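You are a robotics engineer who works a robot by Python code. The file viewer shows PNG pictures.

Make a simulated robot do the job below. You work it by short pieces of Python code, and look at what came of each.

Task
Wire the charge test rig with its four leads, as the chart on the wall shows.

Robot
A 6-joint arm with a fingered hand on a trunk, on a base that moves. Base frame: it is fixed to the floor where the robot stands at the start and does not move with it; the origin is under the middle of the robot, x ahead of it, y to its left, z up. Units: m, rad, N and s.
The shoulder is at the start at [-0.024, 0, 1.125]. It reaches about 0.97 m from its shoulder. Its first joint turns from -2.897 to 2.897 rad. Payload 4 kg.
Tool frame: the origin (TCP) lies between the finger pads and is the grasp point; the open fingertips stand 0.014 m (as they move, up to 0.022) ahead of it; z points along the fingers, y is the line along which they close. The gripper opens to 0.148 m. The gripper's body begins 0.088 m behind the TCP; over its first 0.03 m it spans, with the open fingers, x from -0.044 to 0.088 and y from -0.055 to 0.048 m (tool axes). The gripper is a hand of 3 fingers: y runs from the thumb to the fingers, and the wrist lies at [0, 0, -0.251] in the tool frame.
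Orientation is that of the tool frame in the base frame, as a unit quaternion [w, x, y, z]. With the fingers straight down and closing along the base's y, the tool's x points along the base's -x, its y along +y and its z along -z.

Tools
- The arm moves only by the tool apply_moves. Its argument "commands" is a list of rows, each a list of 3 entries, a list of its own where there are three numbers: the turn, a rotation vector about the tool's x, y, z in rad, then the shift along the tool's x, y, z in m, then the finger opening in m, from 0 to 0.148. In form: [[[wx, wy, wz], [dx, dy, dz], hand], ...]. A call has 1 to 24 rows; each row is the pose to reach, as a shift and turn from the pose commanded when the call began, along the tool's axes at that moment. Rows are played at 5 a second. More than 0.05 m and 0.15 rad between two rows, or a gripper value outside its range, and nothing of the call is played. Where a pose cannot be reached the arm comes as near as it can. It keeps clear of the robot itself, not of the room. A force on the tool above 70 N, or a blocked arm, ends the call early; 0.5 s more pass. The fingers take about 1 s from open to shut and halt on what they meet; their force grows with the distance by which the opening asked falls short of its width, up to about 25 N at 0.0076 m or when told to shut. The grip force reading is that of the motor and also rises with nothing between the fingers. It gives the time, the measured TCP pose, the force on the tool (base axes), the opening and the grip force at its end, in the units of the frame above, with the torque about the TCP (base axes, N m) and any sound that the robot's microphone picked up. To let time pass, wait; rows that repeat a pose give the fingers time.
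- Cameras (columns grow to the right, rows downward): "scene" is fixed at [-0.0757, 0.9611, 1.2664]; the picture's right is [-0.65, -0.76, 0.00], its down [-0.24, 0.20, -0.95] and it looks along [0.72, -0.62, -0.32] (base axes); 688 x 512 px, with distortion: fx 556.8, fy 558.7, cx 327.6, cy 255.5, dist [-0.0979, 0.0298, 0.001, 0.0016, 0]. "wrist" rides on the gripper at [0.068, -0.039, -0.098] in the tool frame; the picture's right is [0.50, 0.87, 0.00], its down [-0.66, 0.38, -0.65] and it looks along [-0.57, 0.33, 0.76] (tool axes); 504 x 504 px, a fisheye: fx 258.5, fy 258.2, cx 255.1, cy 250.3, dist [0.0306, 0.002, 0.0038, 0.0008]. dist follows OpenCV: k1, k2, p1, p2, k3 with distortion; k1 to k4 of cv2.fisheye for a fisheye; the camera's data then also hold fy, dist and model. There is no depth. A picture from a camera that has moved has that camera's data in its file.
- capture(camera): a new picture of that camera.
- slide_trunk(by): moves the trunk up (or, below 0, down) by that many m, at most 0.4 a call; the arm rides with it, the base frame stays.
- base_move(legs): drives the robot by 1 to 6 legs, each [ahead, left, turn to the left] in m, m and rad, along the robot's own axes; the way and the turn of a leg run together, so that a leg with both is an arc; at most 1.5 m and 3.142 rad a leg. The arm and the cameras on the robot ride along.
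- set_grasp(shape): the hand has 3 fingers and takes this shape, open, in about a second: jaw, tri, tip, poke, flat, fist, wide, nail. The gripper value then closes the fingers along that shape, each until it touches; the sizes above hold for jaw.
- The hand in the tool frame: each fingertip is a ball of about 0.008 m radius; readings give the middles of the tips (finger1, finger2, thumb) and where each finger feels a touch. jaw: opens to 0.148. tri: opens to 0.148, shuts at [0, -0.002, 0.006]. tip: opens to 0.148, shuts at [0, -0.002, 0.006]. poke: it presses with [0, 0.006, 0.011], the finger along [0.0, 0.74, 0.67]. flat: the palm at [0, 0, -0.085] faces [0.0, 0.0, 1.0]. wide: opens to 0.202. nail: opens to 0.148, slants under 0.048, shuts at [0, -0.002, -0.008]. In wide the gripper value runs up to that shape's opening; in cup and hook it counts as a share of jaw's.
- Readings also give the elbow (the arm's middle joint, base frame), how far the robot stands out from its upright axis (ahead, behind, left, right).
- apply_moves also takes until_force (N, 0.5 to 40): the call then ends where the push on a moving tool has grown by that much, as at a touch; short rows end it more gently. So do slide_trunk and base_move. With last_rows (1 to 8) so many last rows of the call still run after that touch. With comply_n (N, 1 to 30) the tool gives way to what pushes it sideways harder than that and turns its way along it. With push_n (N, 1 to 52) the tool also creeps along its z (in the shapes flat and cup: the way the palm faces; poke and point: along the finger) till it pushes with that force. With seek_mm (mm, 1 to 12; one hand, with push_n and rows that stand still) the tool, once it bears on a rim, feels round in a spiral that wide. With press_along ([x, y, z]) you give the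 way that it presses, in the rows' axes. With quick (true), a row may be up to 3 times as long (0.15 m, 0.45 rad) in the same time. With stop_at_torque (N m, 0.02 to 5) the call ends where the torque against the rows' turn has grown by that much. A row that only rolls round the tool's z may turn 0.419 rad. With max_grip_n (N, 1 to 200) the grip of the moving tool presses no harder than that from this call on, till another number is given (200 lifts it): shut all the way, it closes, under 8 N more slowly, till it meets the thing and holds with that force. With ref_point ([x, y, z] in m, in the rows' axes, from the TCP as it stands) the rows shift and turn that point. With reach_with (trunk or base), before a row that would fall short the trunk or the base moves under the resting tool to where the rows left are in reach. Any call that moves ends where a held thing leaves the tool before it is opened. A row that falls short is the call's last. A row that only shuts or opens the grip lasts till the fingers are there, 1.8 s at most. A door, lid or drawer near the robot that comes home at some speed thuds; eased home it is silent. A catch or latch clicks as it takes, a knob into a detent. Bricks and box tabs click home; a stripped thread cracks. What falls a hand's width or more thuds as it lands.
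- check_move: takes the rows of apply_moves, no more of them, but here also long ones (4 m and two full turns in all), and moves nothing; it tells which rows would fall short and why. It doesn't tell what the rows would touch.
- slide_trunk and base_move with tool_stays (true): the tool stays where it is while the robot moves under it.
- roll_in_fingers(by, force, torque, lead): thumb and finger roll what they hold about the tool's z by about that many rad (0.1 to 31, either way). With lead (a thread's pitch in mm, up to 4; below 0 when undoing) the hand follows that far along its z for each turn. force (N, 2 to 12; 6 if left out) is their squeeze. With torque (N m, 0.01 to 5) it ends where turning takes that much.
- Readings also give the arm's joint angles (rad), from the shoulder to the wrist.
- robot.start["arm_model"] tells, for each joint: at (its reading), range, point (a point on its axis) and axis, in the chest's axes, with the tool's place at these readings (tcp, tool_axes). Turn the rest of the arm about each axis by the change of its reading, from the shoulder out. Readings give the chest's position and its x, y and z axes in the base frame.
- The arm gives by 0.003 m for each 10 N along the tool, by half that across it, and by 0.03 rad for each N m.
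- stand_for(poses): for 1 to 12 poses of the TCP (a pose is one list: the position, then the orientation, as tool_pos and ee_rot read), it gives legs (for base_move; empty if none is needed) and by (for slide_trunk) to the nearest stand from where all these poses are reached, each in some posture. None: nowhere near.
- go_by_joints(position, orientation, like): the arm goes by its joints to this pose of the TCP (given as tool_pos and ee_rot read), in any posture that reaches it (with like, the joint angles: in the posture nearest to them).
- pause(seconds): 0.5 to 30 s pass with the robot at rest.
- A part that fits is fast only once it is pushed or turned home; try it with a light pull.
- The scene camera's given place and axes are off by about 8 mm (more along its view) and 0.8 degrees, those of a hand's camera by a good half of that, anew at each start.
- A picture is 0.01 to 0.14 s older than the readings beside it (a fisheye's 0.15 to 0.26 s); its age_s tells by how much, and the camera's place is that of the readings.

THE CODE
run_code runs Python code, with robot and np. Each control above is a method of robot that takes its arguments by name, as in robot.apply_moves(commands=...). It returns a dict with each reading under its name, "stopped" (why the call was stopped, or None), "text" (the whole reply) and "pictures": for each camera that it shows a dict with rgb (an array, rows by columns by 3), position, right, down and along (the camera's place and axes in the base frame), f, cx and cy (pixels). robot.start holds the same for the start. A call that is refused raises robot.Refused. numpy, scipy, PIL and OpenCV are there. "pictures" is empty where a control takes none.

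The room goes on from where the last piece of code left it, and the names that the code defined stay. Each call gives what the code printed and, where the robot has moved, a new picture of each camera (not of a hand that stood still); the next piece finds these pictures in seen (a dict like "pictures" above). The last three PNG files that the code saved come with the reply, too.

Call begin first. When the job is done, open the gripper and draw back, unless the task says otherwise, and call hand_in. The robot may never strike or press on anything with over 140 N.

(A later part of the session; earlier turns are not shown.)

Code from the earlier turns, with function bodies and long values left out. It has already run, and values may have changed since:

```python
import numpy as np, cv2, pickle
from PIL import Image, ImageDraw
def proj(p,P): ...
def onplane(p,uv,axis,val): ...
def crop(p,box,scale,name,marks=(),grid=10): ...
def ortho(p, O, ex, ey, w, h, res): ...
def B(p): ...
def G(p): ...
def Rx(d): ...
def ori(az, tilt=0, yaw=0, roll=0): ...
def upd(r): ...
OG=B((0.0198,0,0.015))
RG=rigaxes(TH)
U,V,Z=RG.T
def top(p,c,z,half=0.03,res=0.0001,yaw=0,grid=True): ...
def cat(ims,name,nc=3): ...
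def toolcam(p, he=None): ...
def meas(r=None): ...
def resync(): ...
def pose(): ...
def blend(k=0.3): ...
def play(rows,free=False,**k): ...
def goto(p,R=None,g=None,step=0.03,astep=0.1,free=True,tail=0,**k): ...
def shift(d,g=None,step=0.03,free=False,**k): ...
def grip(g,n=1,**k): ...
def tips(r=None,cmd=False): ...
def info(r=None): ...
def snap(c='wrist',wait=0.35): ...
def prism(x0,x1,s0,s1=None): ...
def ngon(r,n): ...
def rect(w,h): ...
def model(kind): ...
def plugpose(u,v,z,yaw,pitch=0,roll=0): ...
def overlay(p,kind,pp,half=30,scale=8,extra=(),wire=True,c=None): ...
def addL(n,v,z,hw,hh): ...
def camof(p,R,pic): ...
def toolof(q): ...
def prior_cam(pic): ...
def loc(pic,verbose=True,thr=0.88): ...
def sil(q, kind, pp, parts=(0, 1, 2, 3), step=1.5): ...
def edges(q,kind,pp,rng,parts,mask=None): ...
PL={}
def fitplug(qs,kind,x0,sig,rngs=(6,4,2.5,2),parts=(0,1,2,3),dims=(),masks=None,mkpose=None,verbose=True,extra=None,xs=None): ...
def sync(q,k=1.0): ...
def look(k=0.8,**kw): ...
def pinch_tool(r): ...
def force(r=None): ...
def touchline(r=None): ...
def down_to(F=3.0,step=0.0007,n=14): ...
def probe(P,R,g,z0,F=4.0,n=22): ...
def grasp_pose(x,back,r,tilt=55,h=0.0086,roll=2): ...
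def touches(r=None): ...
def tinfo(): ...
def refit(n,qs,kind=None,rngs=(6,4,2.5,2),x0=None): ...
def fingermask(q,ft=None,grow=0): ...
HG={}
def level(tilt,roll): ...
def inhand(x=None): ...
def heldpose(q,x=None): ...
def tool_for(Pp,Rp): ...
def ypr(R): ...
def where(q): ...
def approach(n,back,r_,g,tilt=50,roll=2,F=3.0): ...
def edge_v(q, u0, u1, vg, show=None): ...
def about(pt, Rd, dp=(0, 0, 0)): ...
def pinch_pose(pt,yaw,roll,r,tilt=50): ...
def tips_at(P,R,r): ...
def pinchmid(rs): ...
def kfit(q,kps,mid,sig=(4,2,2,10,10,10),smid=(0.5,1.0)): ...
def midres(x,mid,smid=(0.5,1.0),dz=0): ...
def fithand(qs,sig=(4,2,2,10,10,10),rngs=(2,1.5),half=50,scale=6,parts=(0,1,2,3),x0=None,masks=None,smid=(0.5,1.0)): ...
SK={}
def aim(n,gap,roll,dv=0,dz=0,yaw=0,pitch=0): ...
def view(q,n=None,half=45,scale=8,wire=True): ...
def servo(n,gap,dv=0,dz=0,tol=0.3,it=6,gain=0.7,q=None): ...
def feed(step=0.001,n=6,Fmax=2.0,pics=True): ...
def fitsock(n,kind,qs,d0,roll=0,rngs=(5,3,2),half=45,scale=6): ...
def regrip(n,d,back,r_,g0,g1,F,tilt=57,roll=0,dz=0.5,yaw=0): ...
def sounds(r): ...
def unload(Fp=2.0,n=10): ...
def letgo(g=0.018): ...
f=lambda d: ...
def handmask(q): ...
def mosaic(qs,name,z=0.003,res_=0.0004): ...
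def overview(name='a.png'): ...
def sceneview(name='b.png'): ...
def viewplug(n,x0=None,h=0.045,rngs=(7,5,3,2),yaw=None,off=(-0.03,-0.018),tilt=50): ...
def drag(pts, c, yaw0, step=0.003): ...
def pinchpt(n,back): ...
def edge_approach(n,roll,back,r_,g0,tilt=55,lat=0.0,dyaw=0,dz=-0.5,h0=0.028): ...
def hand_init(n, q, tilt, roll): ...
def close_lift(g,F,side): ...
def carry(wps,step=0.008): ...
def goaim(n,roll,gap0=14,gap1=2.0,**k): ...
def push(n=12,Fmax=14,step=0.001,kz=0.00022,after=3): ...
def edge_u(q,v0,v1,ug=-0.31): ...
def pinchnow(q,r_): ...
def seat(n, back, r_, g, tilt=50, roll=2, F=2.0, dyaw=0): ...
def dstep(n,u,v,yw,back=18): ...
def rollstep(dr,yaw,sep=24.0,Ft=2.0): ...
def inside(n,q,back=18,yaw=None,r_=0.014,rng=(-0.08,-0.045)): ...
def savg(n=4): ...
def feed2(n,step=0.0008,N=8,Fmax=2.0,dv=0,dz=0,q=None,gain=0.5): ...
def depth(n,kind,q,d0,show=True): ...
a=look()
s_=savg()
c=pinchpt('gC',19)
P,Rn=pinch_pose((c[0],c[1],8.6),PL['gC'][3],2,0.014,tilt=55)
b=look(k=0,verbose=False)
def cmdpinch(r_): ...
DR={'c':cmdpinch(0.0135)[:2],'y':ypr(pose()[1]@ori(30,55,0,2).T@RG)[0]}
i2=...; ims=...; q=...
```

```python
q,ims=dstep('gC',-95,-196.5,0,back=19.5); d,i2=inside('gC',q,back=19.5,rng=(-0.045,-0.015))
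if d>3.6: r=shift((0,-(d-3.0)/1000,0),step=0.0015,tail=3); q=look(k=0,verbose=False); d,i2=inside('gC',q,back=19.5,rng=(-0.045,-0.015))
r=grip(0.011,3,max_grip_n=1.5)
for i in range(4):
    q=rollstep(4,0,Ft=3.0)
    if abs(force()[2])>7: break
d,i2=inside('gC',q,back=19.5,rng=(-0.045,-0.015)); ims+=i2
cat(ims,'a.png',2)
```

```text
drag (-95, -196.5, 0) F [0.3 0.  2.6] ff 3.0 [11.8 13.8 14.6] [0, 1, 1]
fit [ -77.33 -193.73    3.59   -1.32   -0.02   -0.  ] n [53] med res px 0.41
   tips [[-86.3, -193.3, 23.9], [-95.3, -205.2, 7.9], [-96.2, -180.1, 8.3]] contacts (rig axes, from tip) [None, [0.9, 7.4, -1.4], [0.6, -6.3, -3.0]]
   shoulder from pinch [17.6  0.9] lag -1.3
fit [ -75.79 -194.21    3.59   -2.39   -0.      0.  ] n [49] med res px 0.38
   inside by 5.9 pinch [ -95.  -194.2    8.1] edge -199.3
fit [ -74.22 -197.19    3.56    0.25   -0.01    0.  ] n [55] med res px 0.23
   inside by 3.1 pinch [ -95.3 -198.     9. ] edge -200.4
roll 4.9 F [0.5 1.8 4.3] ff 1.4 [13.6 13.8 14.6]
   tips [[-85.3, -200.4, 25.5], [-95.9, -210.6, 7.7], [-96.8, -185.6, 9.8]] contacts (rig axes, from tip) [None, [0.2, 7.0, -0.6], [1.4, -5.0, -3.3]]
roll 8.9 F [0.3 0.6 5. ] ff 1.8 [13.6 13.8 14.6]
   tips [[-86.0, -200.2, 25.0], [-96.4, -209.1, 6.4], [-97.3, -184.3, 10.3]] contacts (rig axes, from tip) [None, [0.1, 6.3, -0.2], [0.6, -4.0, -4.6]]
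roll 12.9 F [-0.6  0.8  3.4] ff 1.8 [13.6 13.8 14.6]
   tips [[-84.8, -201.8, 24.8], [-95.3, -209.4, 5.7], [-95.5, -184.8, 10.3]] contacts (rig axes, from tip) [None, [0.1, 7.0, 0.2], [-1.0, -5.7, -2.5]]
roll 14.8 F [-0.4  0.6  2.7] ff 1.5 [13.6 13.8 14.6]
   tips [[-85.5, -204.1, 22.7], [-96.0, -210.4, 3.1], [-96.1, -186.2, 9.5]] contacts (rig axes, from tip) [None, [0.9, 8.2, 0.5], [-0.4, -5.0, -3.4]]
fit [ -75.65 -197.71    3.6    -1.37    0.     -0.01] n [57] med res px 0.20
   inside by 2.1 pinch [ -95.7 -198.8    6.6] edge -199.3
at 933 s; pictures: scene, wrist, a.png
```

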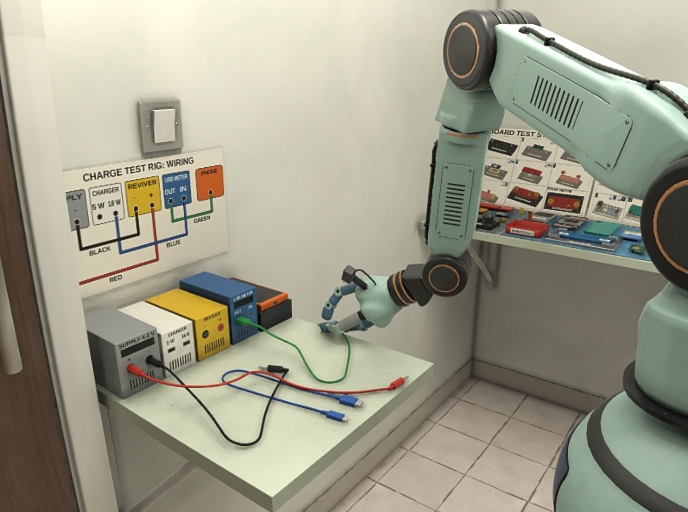

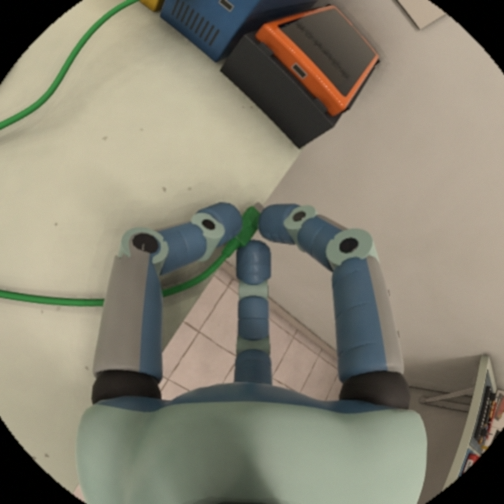

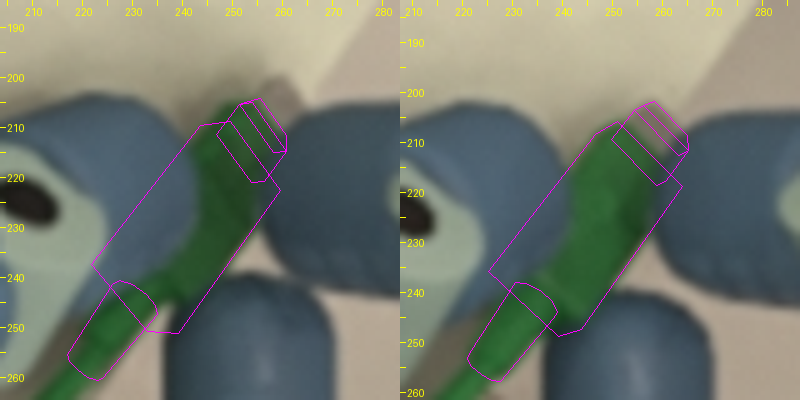

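```python
ims=[]
for i in range(4):
    q=rollstep(3.5,0,Ft=2.5,sep=25)
    if i%2: d,i2=inside('gC',q,back=20,rng=(-0.045,-0.015)); ims+=i2
    if abs(force()[2])>7: break
cat(ims,'a.png',2); info()
def alphas(n=4):
    # mean contact directions of right finger and thumb (deg above / below level), over several readings
    A=[]; 
    for i in range(n):
        r=upd(robot.pause(seconds=0.5)); t=touches(); f=np.array(r['fingertips']); R=pose()[1]
        A.append([np.full(3,np.nan) if t[k] is None else (t[k]-f[k])@R.T@RG*1000 for k in range(3)])
    A=np.nanmean(A,0); print('   contacts',A.round(1).tolist(),'right up %.0f thumb down %.0f'%(np.degrees(np.arctan2(A[1,2],abs(A[1,1]))),np.degrees(np.arctan2(-A[2,2],abs(A[2,1])))),'F',force().round(1))
import warnings; warnings.simplefilter('ignore'); alphas()
```

```text
roll 18.3 F [-0.1 -0.1  3.8] ff 1.3 [13.6 13.2 14.6]
   tips [[-84.7, -204.4, 22.5], [-95.1, -210.1, 3.8], [-95.3, -185.7, 10.3]] contacts (rig axes, from tip) [None, [0.5, 7.6, -0.2], [-0.9, -4.8, -3.5]]
roll 18.8 F [-1.   0.3  4. ] ff 1.8 [13.6 12.8 14.6]
   tips [[-85.2, -206.2, 20.6], [-95.9, -209.4, 1.3], [-95.8, -186.8, 9.6]] contacts (rig axes, from tip) [None, [0.8, 6.8, 0.4], [0.3, -5.2, -3.3]]
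fit [ -75.2  -198.36    3.59   -1.79   -0.01   -0.  ] n [53] med res px 0.18
   inside by 2.3 pinch [ -95.1 -199.2    4.8] edge -200.0
roll 23.7 F [ 0.1 -0.8  3.7] ff 1.2 [13.6 12.7 14.6]
   tips [[-84.9, -205.5, 19.6], [-93.8, -208.9, 0.6], [-95.7, -185.4, 9.9]] contacts (rig axes, from tip) [None, [-1.0, 7.1, 0.4], [-0.3, -4.7, -4.0]]
roll 24.8 F [1.1 1.  4. ] ff 1.5 [13.6 12.2 15.3]
   tips [[-85.7, -208.3, 18.7], [-96.0, -209.5, -0.1], [-96.9, -187.2, 10.1]] contacts (rig axes, from tip) [None, [0.3, 6.7, -0.7], [0.9, -4.2, -4.7]]
fit [ -75.84 -198.13    3.6    -0.05   -0.02    0.02] n [60] med res px 0.44
   inside by 2.0 pinch [ -96.5 -199.9    4.3] edge -200.1
cmd [ -96.  -203.8   11.8] meas [ -97.1 -203.5   11.6] F [1.1 1.  4. ] w 0.0137 ff 1.5 r [13.6 12.2 15.3] z [4.4 4.8 5.8]
    touch: [-, [-0.01, 0.001, 0.0074], [-0.0041, -0.0105, 0.0075]]
   contacts [[nan, nan, nan], [-0.3, 6.5, -0.5], [-0.1, -4.2, -4.6]] right up -5 thumb down 48 F [1.3 0.8 3.8]
at 940 s; pictures: scene, wrist, a.png
```

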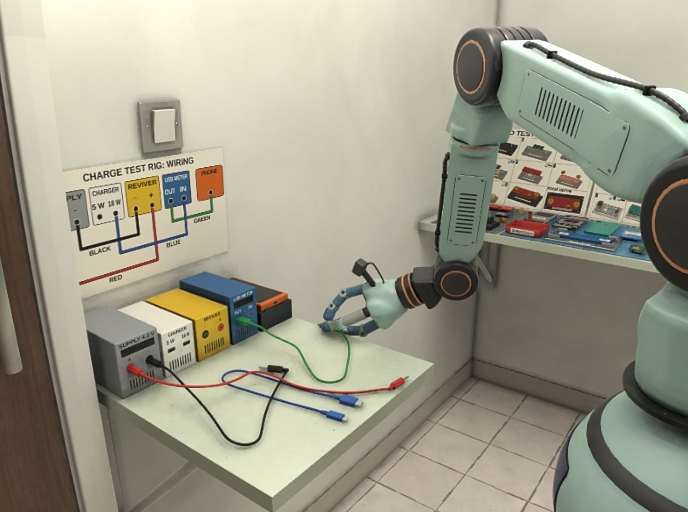

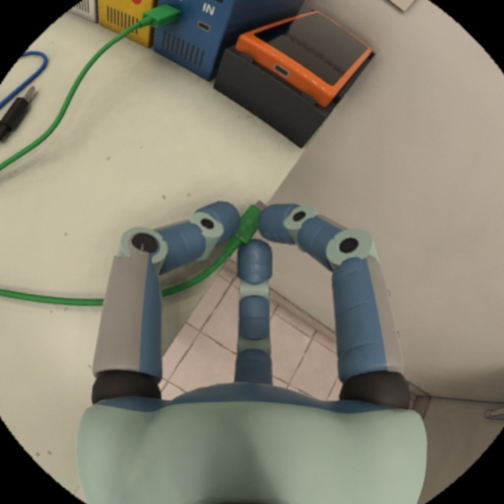

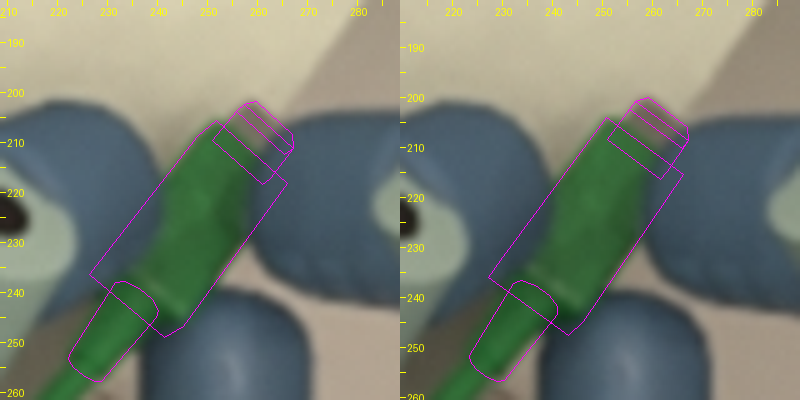

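```python
ims=[]
for i in range(2):
    q=rollstep(3,0,Ft=3.0,sep=25); alphas(3)
    d,i2=inside('gC',q,back=20,rng=(-0.045,-0.015)); ims+=i2
    if abs(force()[2])>7: break
cat(ims,'a.png',2); info()
```

```text
roll 28.0 F [-0.8 -1.4  3.7] ff 1.5 [13.6 12.8 15.3]
   tips [[-85.5, -207.1, 18.6], [-95.1, -207.9, -0.8], [-96.7, -185.5, 11.2]] contacts (rig axes, from tip) [None, [0.3, 6.4, 1.4], [0.1, -3.6, -4.9]]
   contacts [[nan, nan, nan], [-0.1, 6.1, 1.2], [0.5, -3.5, -4.1]] right up 12 thumb down 49 F [-0.6 -1.   3.6]
fit [ -75.43 -198.19    3.6    -1.18   -0.02   -0.  ] n [61] med res px 0.21
   inside by 2.5 pinch [ -95.9 -199.2    4. ] edge -200.3
roll 31.1 F [ 0.1 -0.6  3. ] ff 1.6 [13.6 12.8 15.3]
   tips [[-84.9, -209.1, 18.7], [-94.6, -208.9, -0.7], [-96.0, -187.1, 12.4]] contacts (rig axes, from tip) [None, [0.2, 6.4, 1.4], [0.7, -3.4, -4.5]]
   contacts [[nan, nan, nan], [0.1, 6.6, 1.5], [0.3, -3.2, -4.8]] right up 12 thumb down 57 F [-0.1 -0.9  3. ]
fit [ -75.65 -198.05    3.61   -0.68   -0.02   -0.01] n [60] med res px 0.25
   inside by 2.9 pinch [ -96.5 -199.4    3.8] edge -200.8
cmd [ -96.  -204.5   10.5] meas [ -96.4 -203.5   12.1] F [-0.1 -0.9  3. ] w 0.0138 ff 0.6 r [13.6 12.9 15.3] z [4.4 5.3 5.8]
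    touch: [-, [-0.0087, 0.0018, 0.0067], [-0.004, -0.0116, 0.0069]]
at 946 s; pictures: scene, wrist, a.png
```

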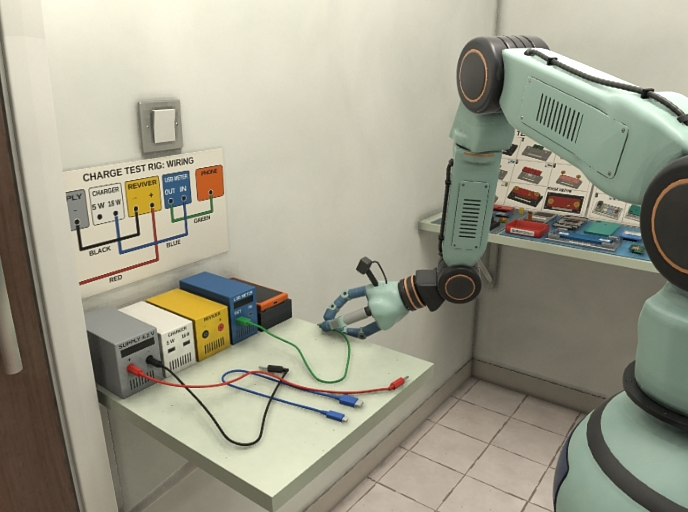

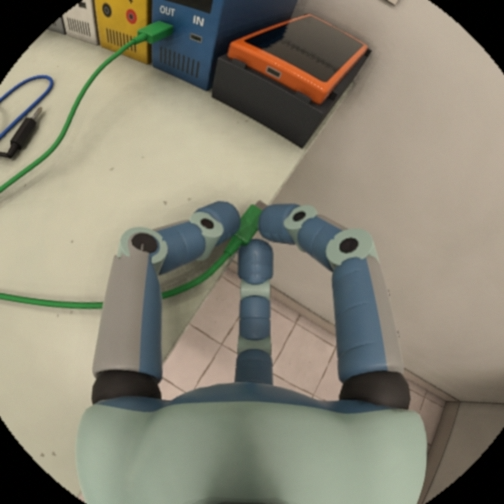

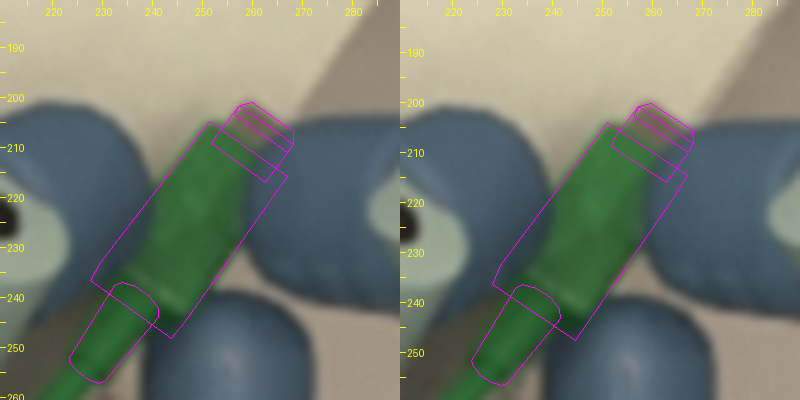

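```python
r=grip(0.015,3); info(); tinfo()
c=cmdpinch(0.0148)/1000; P,Rn=about(c,Rx(-4),(0,0.0005,0)); r=goto(P,Rn,step=0.002,astep=0.025,tail=2,free=False)
down_to(1.8,step=0.0005,n=8); tinfo(); q=look(k=0,verbose=False); d,ims=inside('gC',q,back=20,r_=0.0148,rng=(-0.045,-0.015))
cat(ims,'a.png',1)
```

```text
cmd [ -96.  -204.5   10.5] meas [ -96.9 -203.7   10.7] F [ 0.1 -0.6  1.8] w 0.0143 ff 0.1 r [13.6 13.8 17.3] z [4.4 4.6 6.5]
    touch: [-, [-0.008, 0.0021, 0.0062], [-0.0024, -0.0111, 0.0064]]
   tips [[-85.5, -209.3, 17.2], [-96.0, -209.8, -2.4], [-96.5, -185.2, 11.5]] contacts (rig axes, from tip) [None, [0.7, 6.7, 2.9], [0.5, -5.7, -3.4]]
cmd [ -96.  -203.5    8.9] meas [ -95.1 -200.9    8.6] F [ 0.3 -0.   2. ] w 0.0151 ff 0.1 r [13.6 13.2 15.8] z [4.4 4.  6.3]
    touch: [-, [-0.0074, 0.0025, 0.0049], [-0.001, -0.01, 0.0052]]
   tips [[-83.6, -206.0, 15.5], [-94.6, -207.6, -3.4], [-94.0, -183.9, 8.5]] contacts (rig axes, from tip) [None, [0.5, 5.7, 2.9], [-0.1, -5.9, -1.8]]
fit [ -74.59 -197.56    3.6    -1.79   -0.02   -0.  ] n [62] med res px 0.22
   inside by 3.1 pinch [ -95.5 -197.3    0.9] edge -200.1
at 953 s; pictures: scene, wrist, a.png
```

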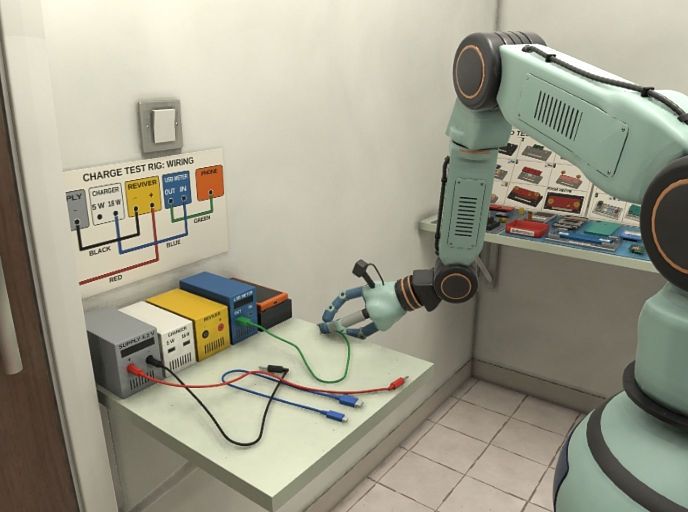

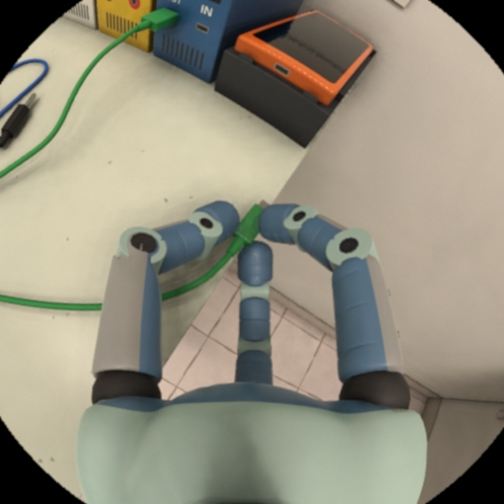

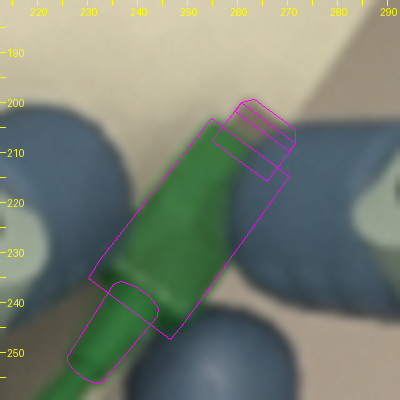

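```python
hand_init('gC',q,55,0)
r=grip(0.008,5,max_grip_n=3.5); info(); tinfo(); qa=look(k=0,verbose=False)
r=shift((0,-0.001,0.005),step=0.0015,tail=2); info(); alphas(3); qb=look(k=0,verbose=False)
ims=fithand([qa],rngs=(3,2,1.5)); ims+=fithand([qb],rngs=(3,2,1.5)); where(qb)
cat(ims,'a.png',2)
```

```text
prior [ 21.6   1.4  -7.1  -1.2   1.  -34.1]
cmd [ -96.  -203.5    8.9] meas [ -95.2 -200.8    8.8] F [0.1 0.1 1.7] w 0.0129 ff 2.6 r [10.2 12.1 15.8] z [6.1 5.7 6.3]
    touch: [[0.004, 0.0044, 0.0112], [-0.0065, 0.0029, 0.0053], [-0.0014, -0.0098, 0.0044]]
   tips [[-84.4, -203.3, 13.0], [-93.5, -205.8, -3.4], [-94.2, -183.8, 8.7]] contacts (rig axes, from tip) [[1.6, 2.0, -6.7], [0.1, 3.9, 3.7], [-0.9, -6.3, -1.8]]
cmd [ -96.  -204.5   13.9] meas [ -95.6 -202.7   13.1] F [ 0.2  0.2 -0. ] w 0.0128 ff 3.5 r [10.  13.7 15.9] z [5.  5.4 5.6]
    touch: [-, [-0.0084, 0.0038, 0.005], [-0.0012, -0.0093, 0.0053]]
   contacts [[1.3, 1.3, -7.5], [-0.1, 4.9, 4.2], [1.2, -6.7, -2.1]] right up 41 thumb down 17 F [ 0.1  0.2 -0.3]
fit [ 22.33   0.84  -7.72  -1.22  -0.14 -29.89] n [55] med res px 0.10
   off the pinch middle (left, up) [-0.21  0.78]
fit [ 22.23  -0.52  -8.39  -2.49  -0.81 -29.18] n [55] med res px 0.16
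   off the pinch middle (left, up) [-0.04  0.63]
   plug shoulder [ -74.02 -201.02    6.01] nose [ -66.63 -201.25    5.73] yaw/pitch/roll [-1.8 -2.1  4.9]
at 957 s; pictures: scene, wrist, a.png
```

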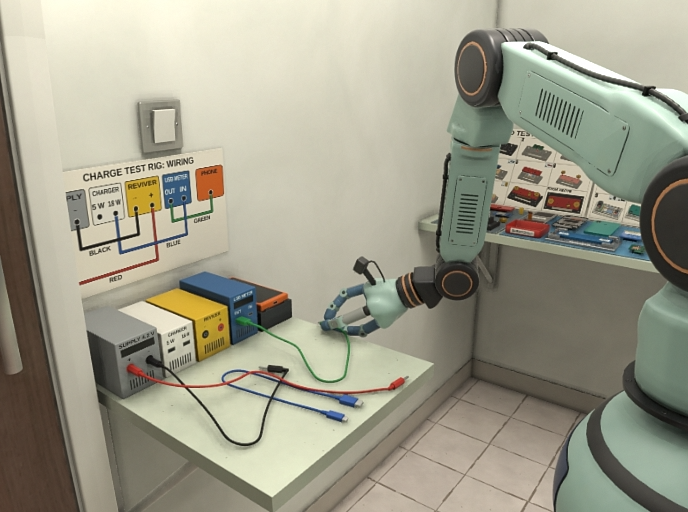

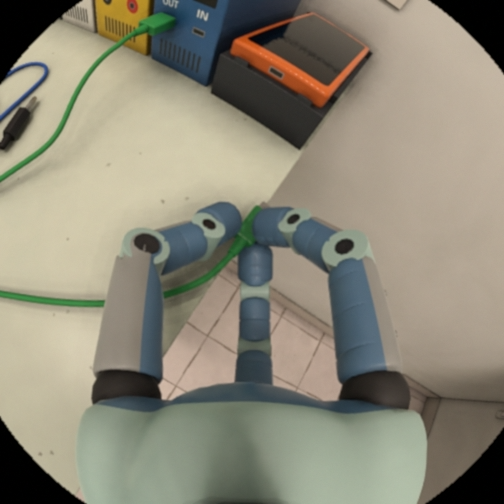

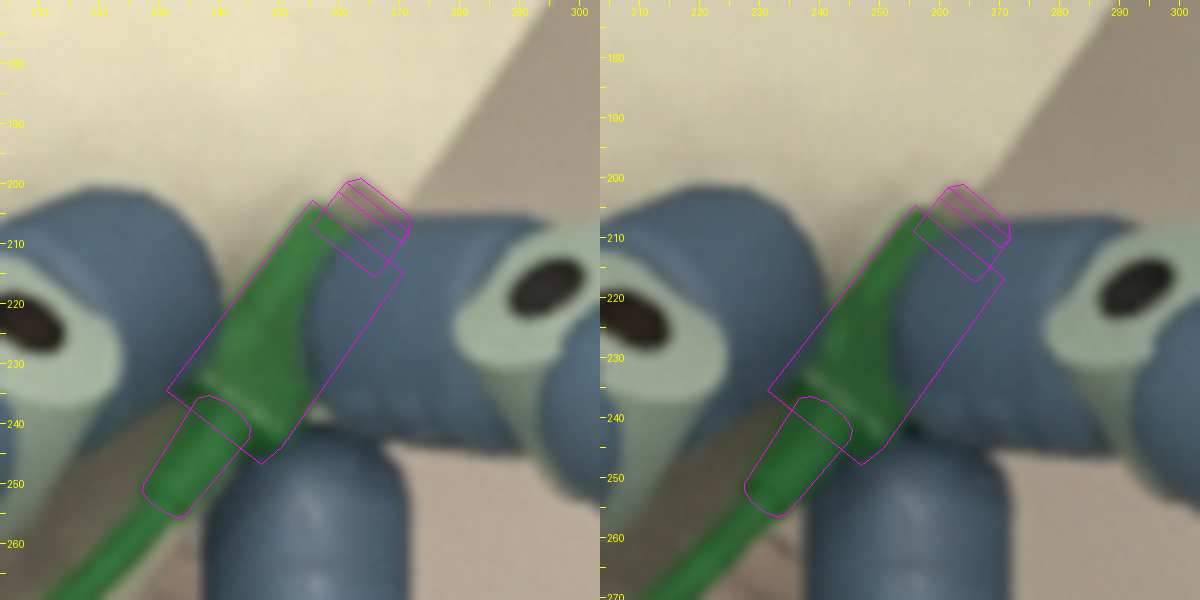

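```python
r=shift((0,0,0.035),step=0.004,tail=1)
P,R=aim('PH',45,0,dz=3); r=goto(P,R,step=0.006,astep=0.04,tail=2,free=False); info(); qa=look(k=0.6); qb=look(k=0)
ims=fithand([qa,qb],rngs=(3,2,1.5),half=40,scale=7)[:1]; where(qa)
P,R=aim('PH',16,0,dz=0); r=goto(P,R,step=0.006,astep=0.04,tail=2,free=False); q=look(k=0.6); where(q)
ims+=[view(q,'PH',half=40,scale=7)]
cat(ims,'a.png',2)
```

```text
cmd [ -74.7 -158.7   54.6] meas [ -76.2 -156.4   53.9] F [-0.  -0.2  0.2] w 0.0131 ff 3.3 r [10.  13.5 15.9] z [4.1 5.4 5.6]
    touch: [[0.0016, 0.0044, 0.0079], [-0.0084, 0.0035, 0.0049], [-0.0007, -0.0083, 0.0047]]
loc 439 16 marks, res 0.13 shift [-0.57 -0.2  -0.21] [-1.4 -1.  -1.4] tcp [ -76.5 -157.5   54.2] cmd [ -74.7 -158.7   54.6]
loc 440 16 marks, res 0.13 shift [-0.54 -0.2  -0.23] [-1.4 -1.  -1.3] tcp [ -76.5 -157.5   54.2] cmd [ -75.8 -158.    54.4]
fit [ 22.34  -0.56  -8.29  -3.21  -2.54 -29.1 ] n [50, 52] med res px 0.18
   off the pinch middle (left, up) [0.04 0.63]
   plug shoulder [ -54.01 -153.31   47.49] nose [ -46.62 -153.3    47.26] yaw/pitch/roll [ 0.1 -1.8  0.3]
loc 441 14 marks, res 0.14 shift [-0.89 -0.84 -0.2 ] [-0.3 -0.8 -1.4] tcp [ -46.6 -158.9   52.1] cmd [ -46.1 -158.5   50.8]
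   plug shoulder [ -23.92 -154.68   46.04] nose [ -16.52 -154.65   46.03] yaw/pitch/roll [ 0.2 -0.1 -0.2]
at 963 s; pictures: scene, wrist, a.png
```

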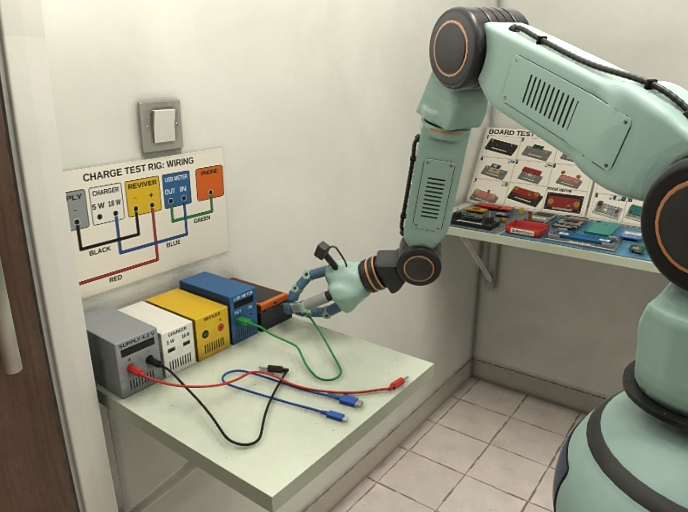

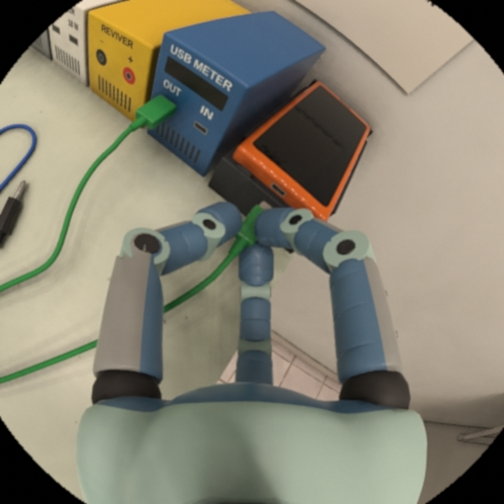

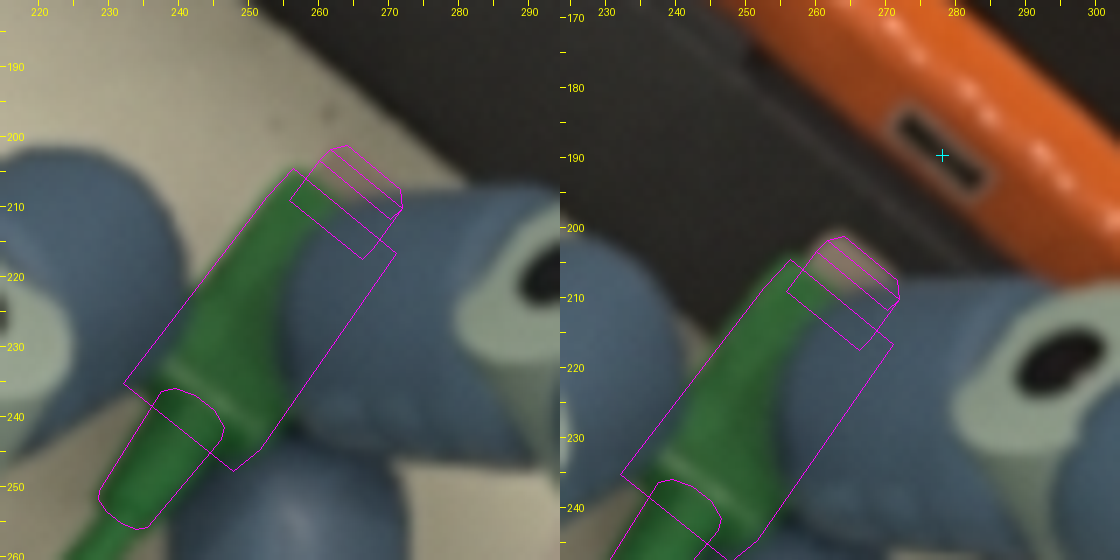

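```python
q2=look(k=0,verbose=False); ims=fithand([q,q2],rngs=(2,1.5),half=30,scale=9)[:1]; where(q2)
P,R=aim('PH',5,0,dz=0); r=goto(P,R,step=0.003,tail=2,free=False)
q=servo('PH',2.0,tol=0.25,it=7); ims.append(view(q,'PH',half=30,scale=9))
o=feed2('PH',N=8,Fmax=1.9,q=q); q=o[-1]; x,im=depth('PH','C',q,6); ims.append(cv2.resize(im,(540,540)))
cat(ims,'a.png',3)
```

```text
fit [ 22.41   0.24  -7.97  -1.16  -1.08 -27.41] n [57, 57] med res px 0.24
   off the pinch middle (left, up) [0.08 0.4 ]
   plug shoulder [ -23.91 -154.14   46.71] nose [ -16.52 -153.96   46.99] yaw/pitch/roll [1.3 2.1 1.4]
   err [ 2.29  0.95 -0.13] [-0.3  0.1  0.1]
   err [-0.72  0.46  0.76] [-0.1 -0.  -0.2]
   err [ 1.19  0.22 -0.26] [-0.1 -0.  -0.1]
   err [-0.03 -0.46  0.07] [-0.1 -0.  -0.1]
   err [ 0.02 -0.44  0.07] [-0.1 -0.  -0.1]
   err [-0.48  0.45 -0.08] [-0.1 -0.1 -0.2]
   err [ 0.23 -0.35  0.97] [-0.2 -0.1 -0.1]
nose-socket [-2.  -0.1  0.5] F [-0.3 -0.4 -0.2] ff 3.6 r [10.  13.2 15.9] [1, 1, 1] []
nose-socket [-0.5 -0.3  0.4] F [0.3 0.  0.2] ff 3.8 r [ 9.3 12.8 15.9] [1, 1, 1] []
nose-socket [ 0.1  0.3 -0.5] F [-0.5 -0.1 -0.3] ff 3.6 r [ 8.3 13.5 15.9] [0, 1, 1] []
nose-socket [ 0.7 -0.9 -0.2] F [-0.6  0.2 -0.1] ff 4.0 r [ 9.3 12.3 15. ] [1, 1, 1] []
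nose-socket [1.4 0.  0.7] F [-1.1 -0.2 -0.2] ff 3.6 r [ 7.4 13.  15. ] [1, 1, 1] []
nose-socket [ 2.2 -0.2  0.1] F [-1.7  0.2  0.2] ff 2.9 r [ 8.4 13.  15. ] [0, 1, 1] []
nose-socket [ 2.5  0.6 -0.7] F [-1.4  0.5 -0.6] ff 2.9 r [ 8.4 13.  14.8] [0, 1, 1] []
nose-socket [3.3 0.3 0.3] F [-1.9  0.1 -0.3] ff 3.2 r [ 8.4 12.  14.8] [0, 1, 1] []
fit [  -6.08 -154.32   44.81   -1.78    0.06    0.8 ] n [32] med res px 0.34
at 976 s; pictures: scene, wrist, a.png
```

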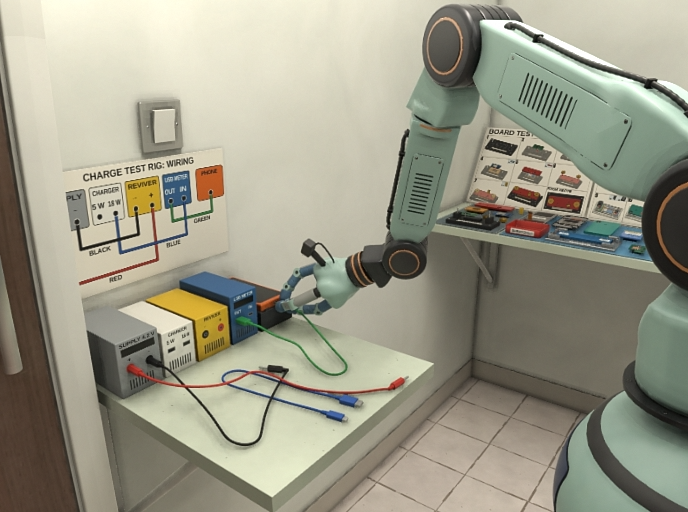

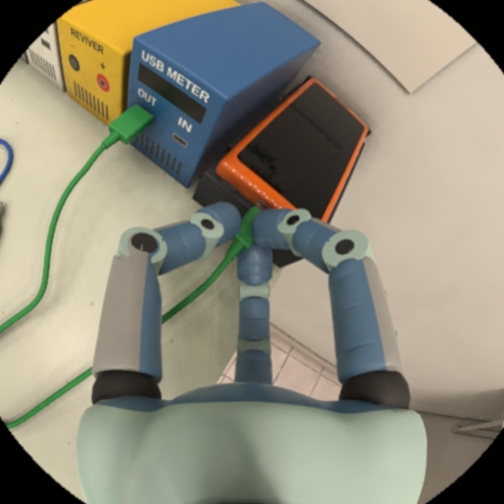

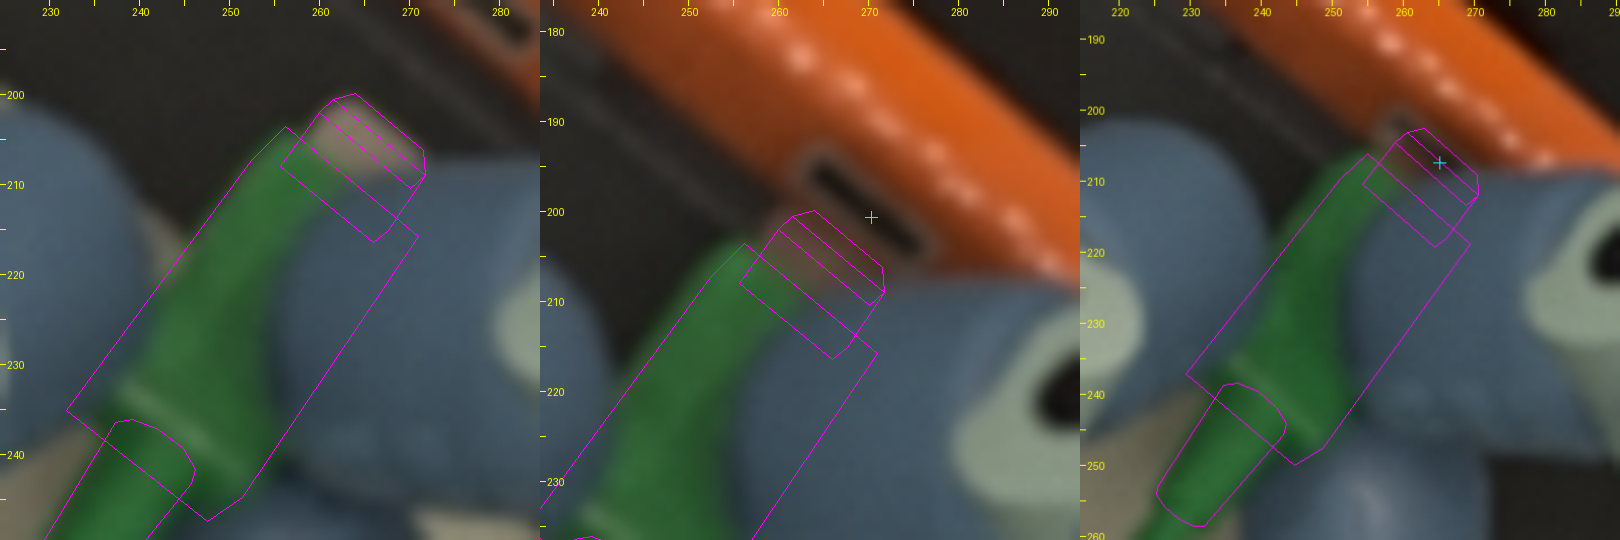

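```python
def pan(q,n,half=0.012,u=0.0):
    c=SK[n]; return ortho(q,B((u,c[1]+half,c[2]+half)),-V,np.array([0,0,-1.]),2*half,2*half,2*half/400)
ims=[]
for qq in (o[1],o[3],o[5],o[7]):
    c=proj(qq,B(SK['PH'])); im=crop(qq,(int(c[0])-24,int(c[1])-14,int(c[0])+16,int(c[1])+26),10,None,marks=[c],grid=0); ims.append(np.clip(np.array(im)*1.7,0,255).astype(np.uint8))
    x=fitplug([qq],'C',[-7,-154.4,44.8,0,0,0],[3,2,.3,5,5,8],rngs=(3,2,1.5),parts=(0,3))
cat(ims,'a.png',4); alphas(3)
```

```text
fit [  -8.04 -153.26   44.82    2.62   -0.45    3.26] n [40] med res px 0.25
fit [  -7.47 -153.51   44.81    2.91   -0.87    2.56] n [39] med res px 0.24
fit [  -7.   -153.13   44.81    1.64   -0.75    2.56] n [37] med res px 0.24
fit [  -6.64 -152.93   44.82    0.87   -1.21    3.7 ] n [39] med res px 0.29
   contacts [[nan, nan, nan], [-0.1, 5.5, 1.0], [-1.4, -6.2, -1.7]] right up 11 thumb down 16 F [-2.2  0.1 -0.4]
at 977 s; pictures: scene, wrist, a.png
```

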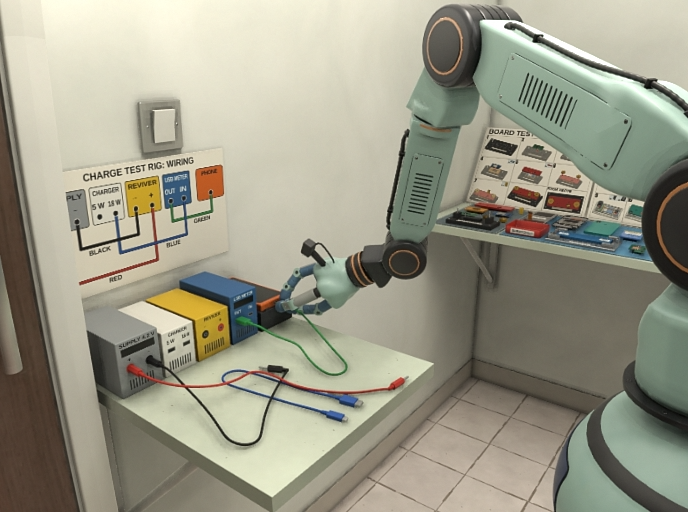

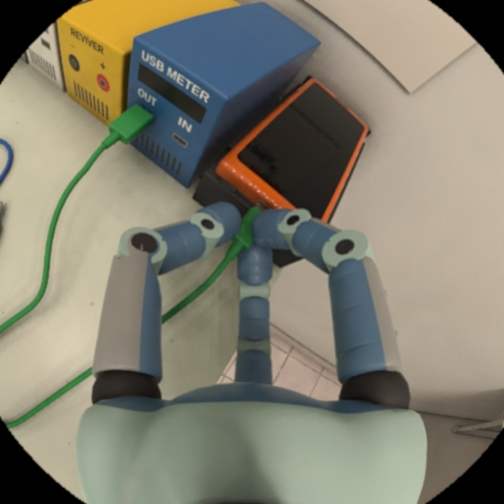

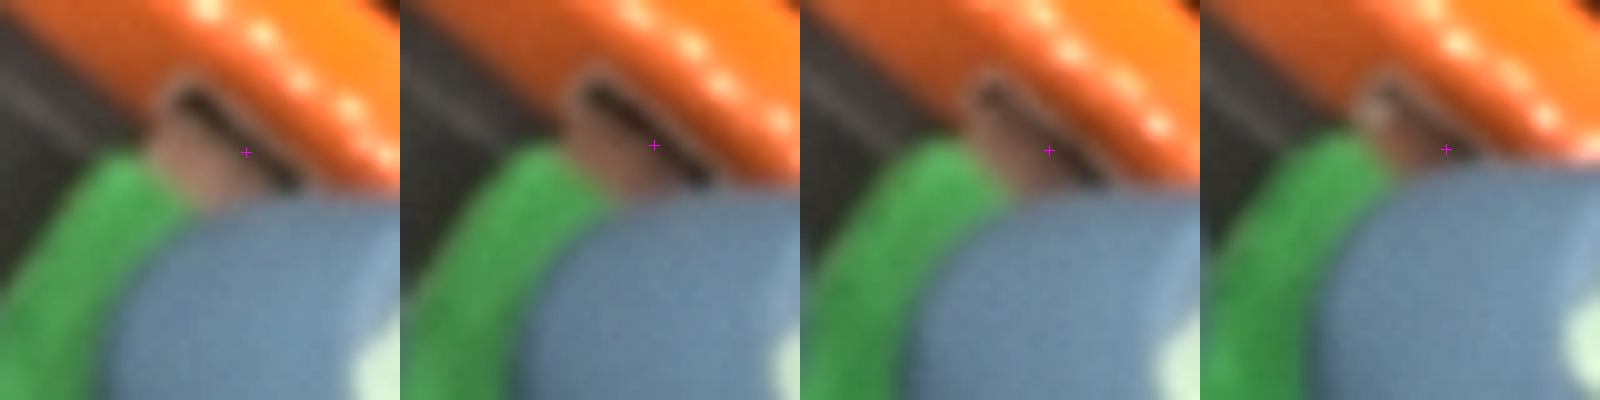

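```python
r=shift((-0.006,0,0),step=0.001,tail=2); r=shift((-0.012,0,0),step=0.003,tail=2); info(); alphas(6); tinfo()
qa=look(k=0.6); qb=look(k=0)
HG['x0']=HG['x'].copy(); HG['x0'][0]-=2.5; HG['x0'][5]=-16; HG['x']=HG['x0'].copy()
ims=fithand([qa,qb],rngs=(3,2,1.5),half=35,scale=8)[:1]; where(qa)
ims.append(np.clip(overlay(qa,'C',heldpose(qa),half=35,scale=8,wire=False)*1.6,0,255).astype(np.uint8))
cat(ims,'a.png',2)
```

```text
cmd [ -45.  -157.6   51.8] meas [ -43.8 -155.1   50.8] F [-0.3 -0.1  0. ] w 0.015 ff 2.7 r [ 8.5 12.2 14.8] z [2.7 4.9 5.9]
    touch: [-, [-0.0085, 0.0023, 0.0057], [-0.0019, -0.0094, 0.0048]]
   contacts [[nan, nan, nan], [-0.3, 5.8, 0.9], [-1.2, -6.1, -1.7]] right up 8 thumb down 15 F [-0.2 -0.1  0. ]
   tips [[-36.9, -158.8, 55.0], [-41.9, -162.4, 39.9], [-42.9, -139.3, 49.0]] contacts (rig axes, from tip) [None, [-0.0, 5.5, 0.7], [-1.5, -6.8, -2.0]]
loc 458 13 marks, res 0.16 shift [-0.09 -0.56  0.15] [-1.8 -1.2 -2.8] tcp [ -43.9 -156.7   51.1] cmd [ -45.  -157.6   51.8]
loc 459 13 marks, res 0.15 shift [-0.09 -0.55  0.15] [-1.8 -1.2 -2.8] tcp [ -43.8 -156.7   51.1] cmd [ -44.3 -157.1   51.4]
fit [ 21.09   1.38  -7.37   0.82   1.29 -10.41] n [54, 55] med res px 0.30
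   off the pinch middle (left, up) [ 0.19 -0.27]
   plug shoulder [ -22.65 -152.01   45.72] nose [ -15.26 -151.95   46.1 ] yaw/pitch/roll [ 0.4  3.  16.8]
at 983 s; pictures: scene, wrist, a.png
```

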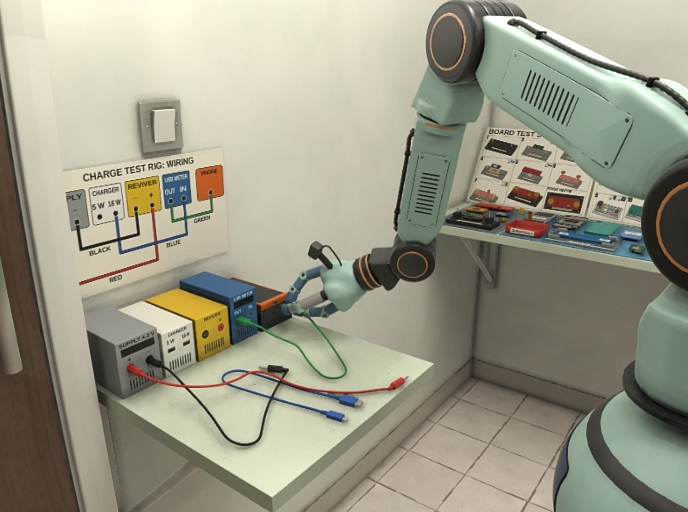

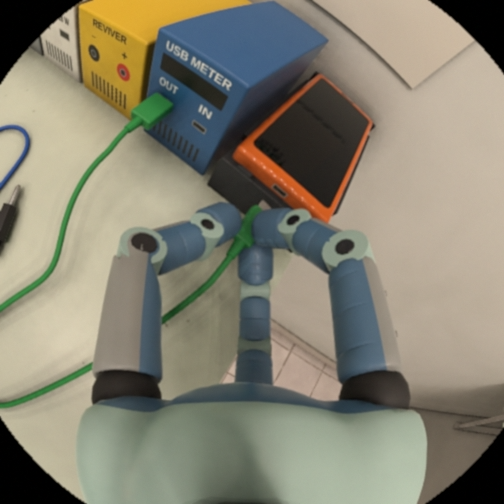

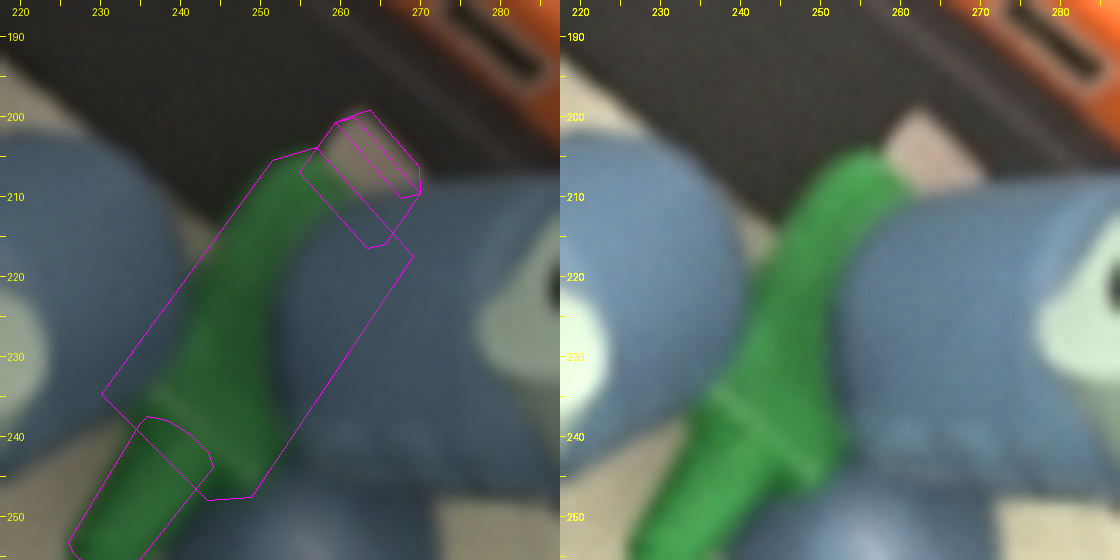

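```python
x=HG['x'].copy()
for rl in (-5,-10,-15,-20,-27):
    x[5]=rl; P,R=heldpose(qa,x); f=lambda X: proj(qa,P+R@np.array(X)/1000)
    a1=f((-23.1,5,2.9))-f((-23.1,-5,2.9)); a2=f((7.4,3.5,.8))-f((7.4,-3.5,.8))
    print(rl,np.degrees(np.arctan2(-a1[1],-a1[0])).round(1),np.degrees(np.arctan2(-a2[1],-a2[0])).round(1))
img=np.mean([qa['rgb'],qb['rgb']],0).astype(np.float32).sum(2)
# ridge of the highlight on the rear top edge
pts=[]
for t in np.linspace(0.1,0.9,9):
    c=np.array([236.5,234])+t*np.array([13,11]); n=np.array([-.65,.76]); s=np.arange(-2.5,2.51,.1); g=(c+s[:,None]*n).astype(np.float32)
    pr=cv2.remap(img,g[None,:,0],g[None,:,1],cv2.INTER_CUBIC)[0]; pr=pr-np.linspace(pr[0],pr[-1],len(pr)); pts.append(c+s[pr.argmax()]*n)
pts=np.array(pts); print('rear slope',np.degrees(np.arctan(np.polyfit(pts[:,0],pts[:,1],1)[0])))
pts=[]
for t in np.linspace(0.2,0.8,7):
    c=np.array([262.3,199.3])+t*np.array([8.2,8.7]); n=np.array([-.73,.69]); s=np.arange(-2.5,2.51,.1); g=(c+s[:,None]*n).astype(np.float32)
    pr=cv2.remap(img,g[None,:,0],g[None,:,1],cv2.INTER_CUBIC)[0]; pts.append(c+np.interp((pr[0]+pr[-1])/2,np.maximum.accumulate(pr),s)*n)
pts=np.array(pts); print('nose slope',np.degrees(np.arctan(np.polyfit(pts[:,0],pts[:,1],1)[0])))
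```

```text
-5 48.0 52.8
-10 45.5 49.5
-15 43.1 46.4
-20 40.9 43.5
-27 38.0 39.4
rear slope 40.94627302531802
nose slope 44.88505016726119
at 983 s; pictures: none, as the robot has not moved
```

```python
HG['x0']=HG['x'].copy(); HG['x0'][5]=-17; HG['x']=HG['x0'].copy()
ims=fithand([qa,qb],sig=(4,2,2,10,10,0.3),rngs=(2,1.5),half=30,scale=9)[:1]; where(qa)
P,R=aim('PH',12,0,dz=0); r=goto(P,R,step=0.003,astep=0.03,tail=2,free=False); qa=look(k=0.6); qb=look(k=0); alphas(4)
ims=fithand([qa,qb],sig=(4,2,2,10,10,0.3),rngs=(2,1.5),half=30,scale=9)[:1]; where(qa)
P,R=aim('PH',5,0,dz=0); r=goto(P,R,step=0.003,tail=2,free=False)
q=servo('PH',2.0,tol=0.3,it=5,gain=0.6); ims.append(view(q,'PH',half=30,scale=9)); ims.append(np.clip(view(q,None,half=30,scale=9,wire=False)*1.6,0,255).astype(np.uint8))
cat(ims,'a.png',3)
```

```text
fit [ 20.96   1.55  -7.34   1.2    1.41 -16.99] n [54, 55] med res px 0.34
   off the pinch middle (left, up) [ 0.24 -0.28]
   plug shoulder [ -22.78 -151.87   45.82] nose [ -15.39 -151.77   46.23] yaw/pitch/roll [ 0.7  3.2 10.2]
loc 460 10 marks, res 0.22 shift [-0.06  0.25 -0.01] [-1.7  0.1 -0.4] tcp [ -40.6 -157.5   51.9] cmd [ -40.2 -157.8   52. ]
loc 461 10 marks, res 0.22 shift [-0.06  0.26 -0.01] [-1.7  0.1 -0.4] tcp [ -40.6 -157.5   51.9] cmd [ -40.4 -157.6   51.9]
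   contacts [[nan, nan, nan], [-0.3, 6.2, -0.1], [-1.5, -6.7, -0.7]] right up -1 thumb down 6 F [ 0.1 -0.4 -0.2]
fit [ 20.53   1.69  -6.96   1.75   2.41 -17.  ] n [55, 56] med res px 0.29
   off the pinch middle (left, up) [ 0.2  -0.23]
   plug shoulder [ -20.21 -154.21   45.15] nose [ -12.81 -154.2    45.3 ] yaw/pitch/roll [0.1 1.1 0. ]
   err [ 2.35  0.68 -0.02] [ 0.1  0.1 -0.2]
   err [ 0.76 -0.38 -0.43] [ 0.1  0.1 -0.1]
   err [0.05 0.28 0.61] [ 0.2  0.1 -0.1]
   err [ 0.57 -0.15 -1.15] [ 0.1  0.1 -0.1]
   err [ 0.31 -0.24  0.26] [ 0.2  0.1 -0.1]
at 991 s; pictures: scene, wrist, a.png
```

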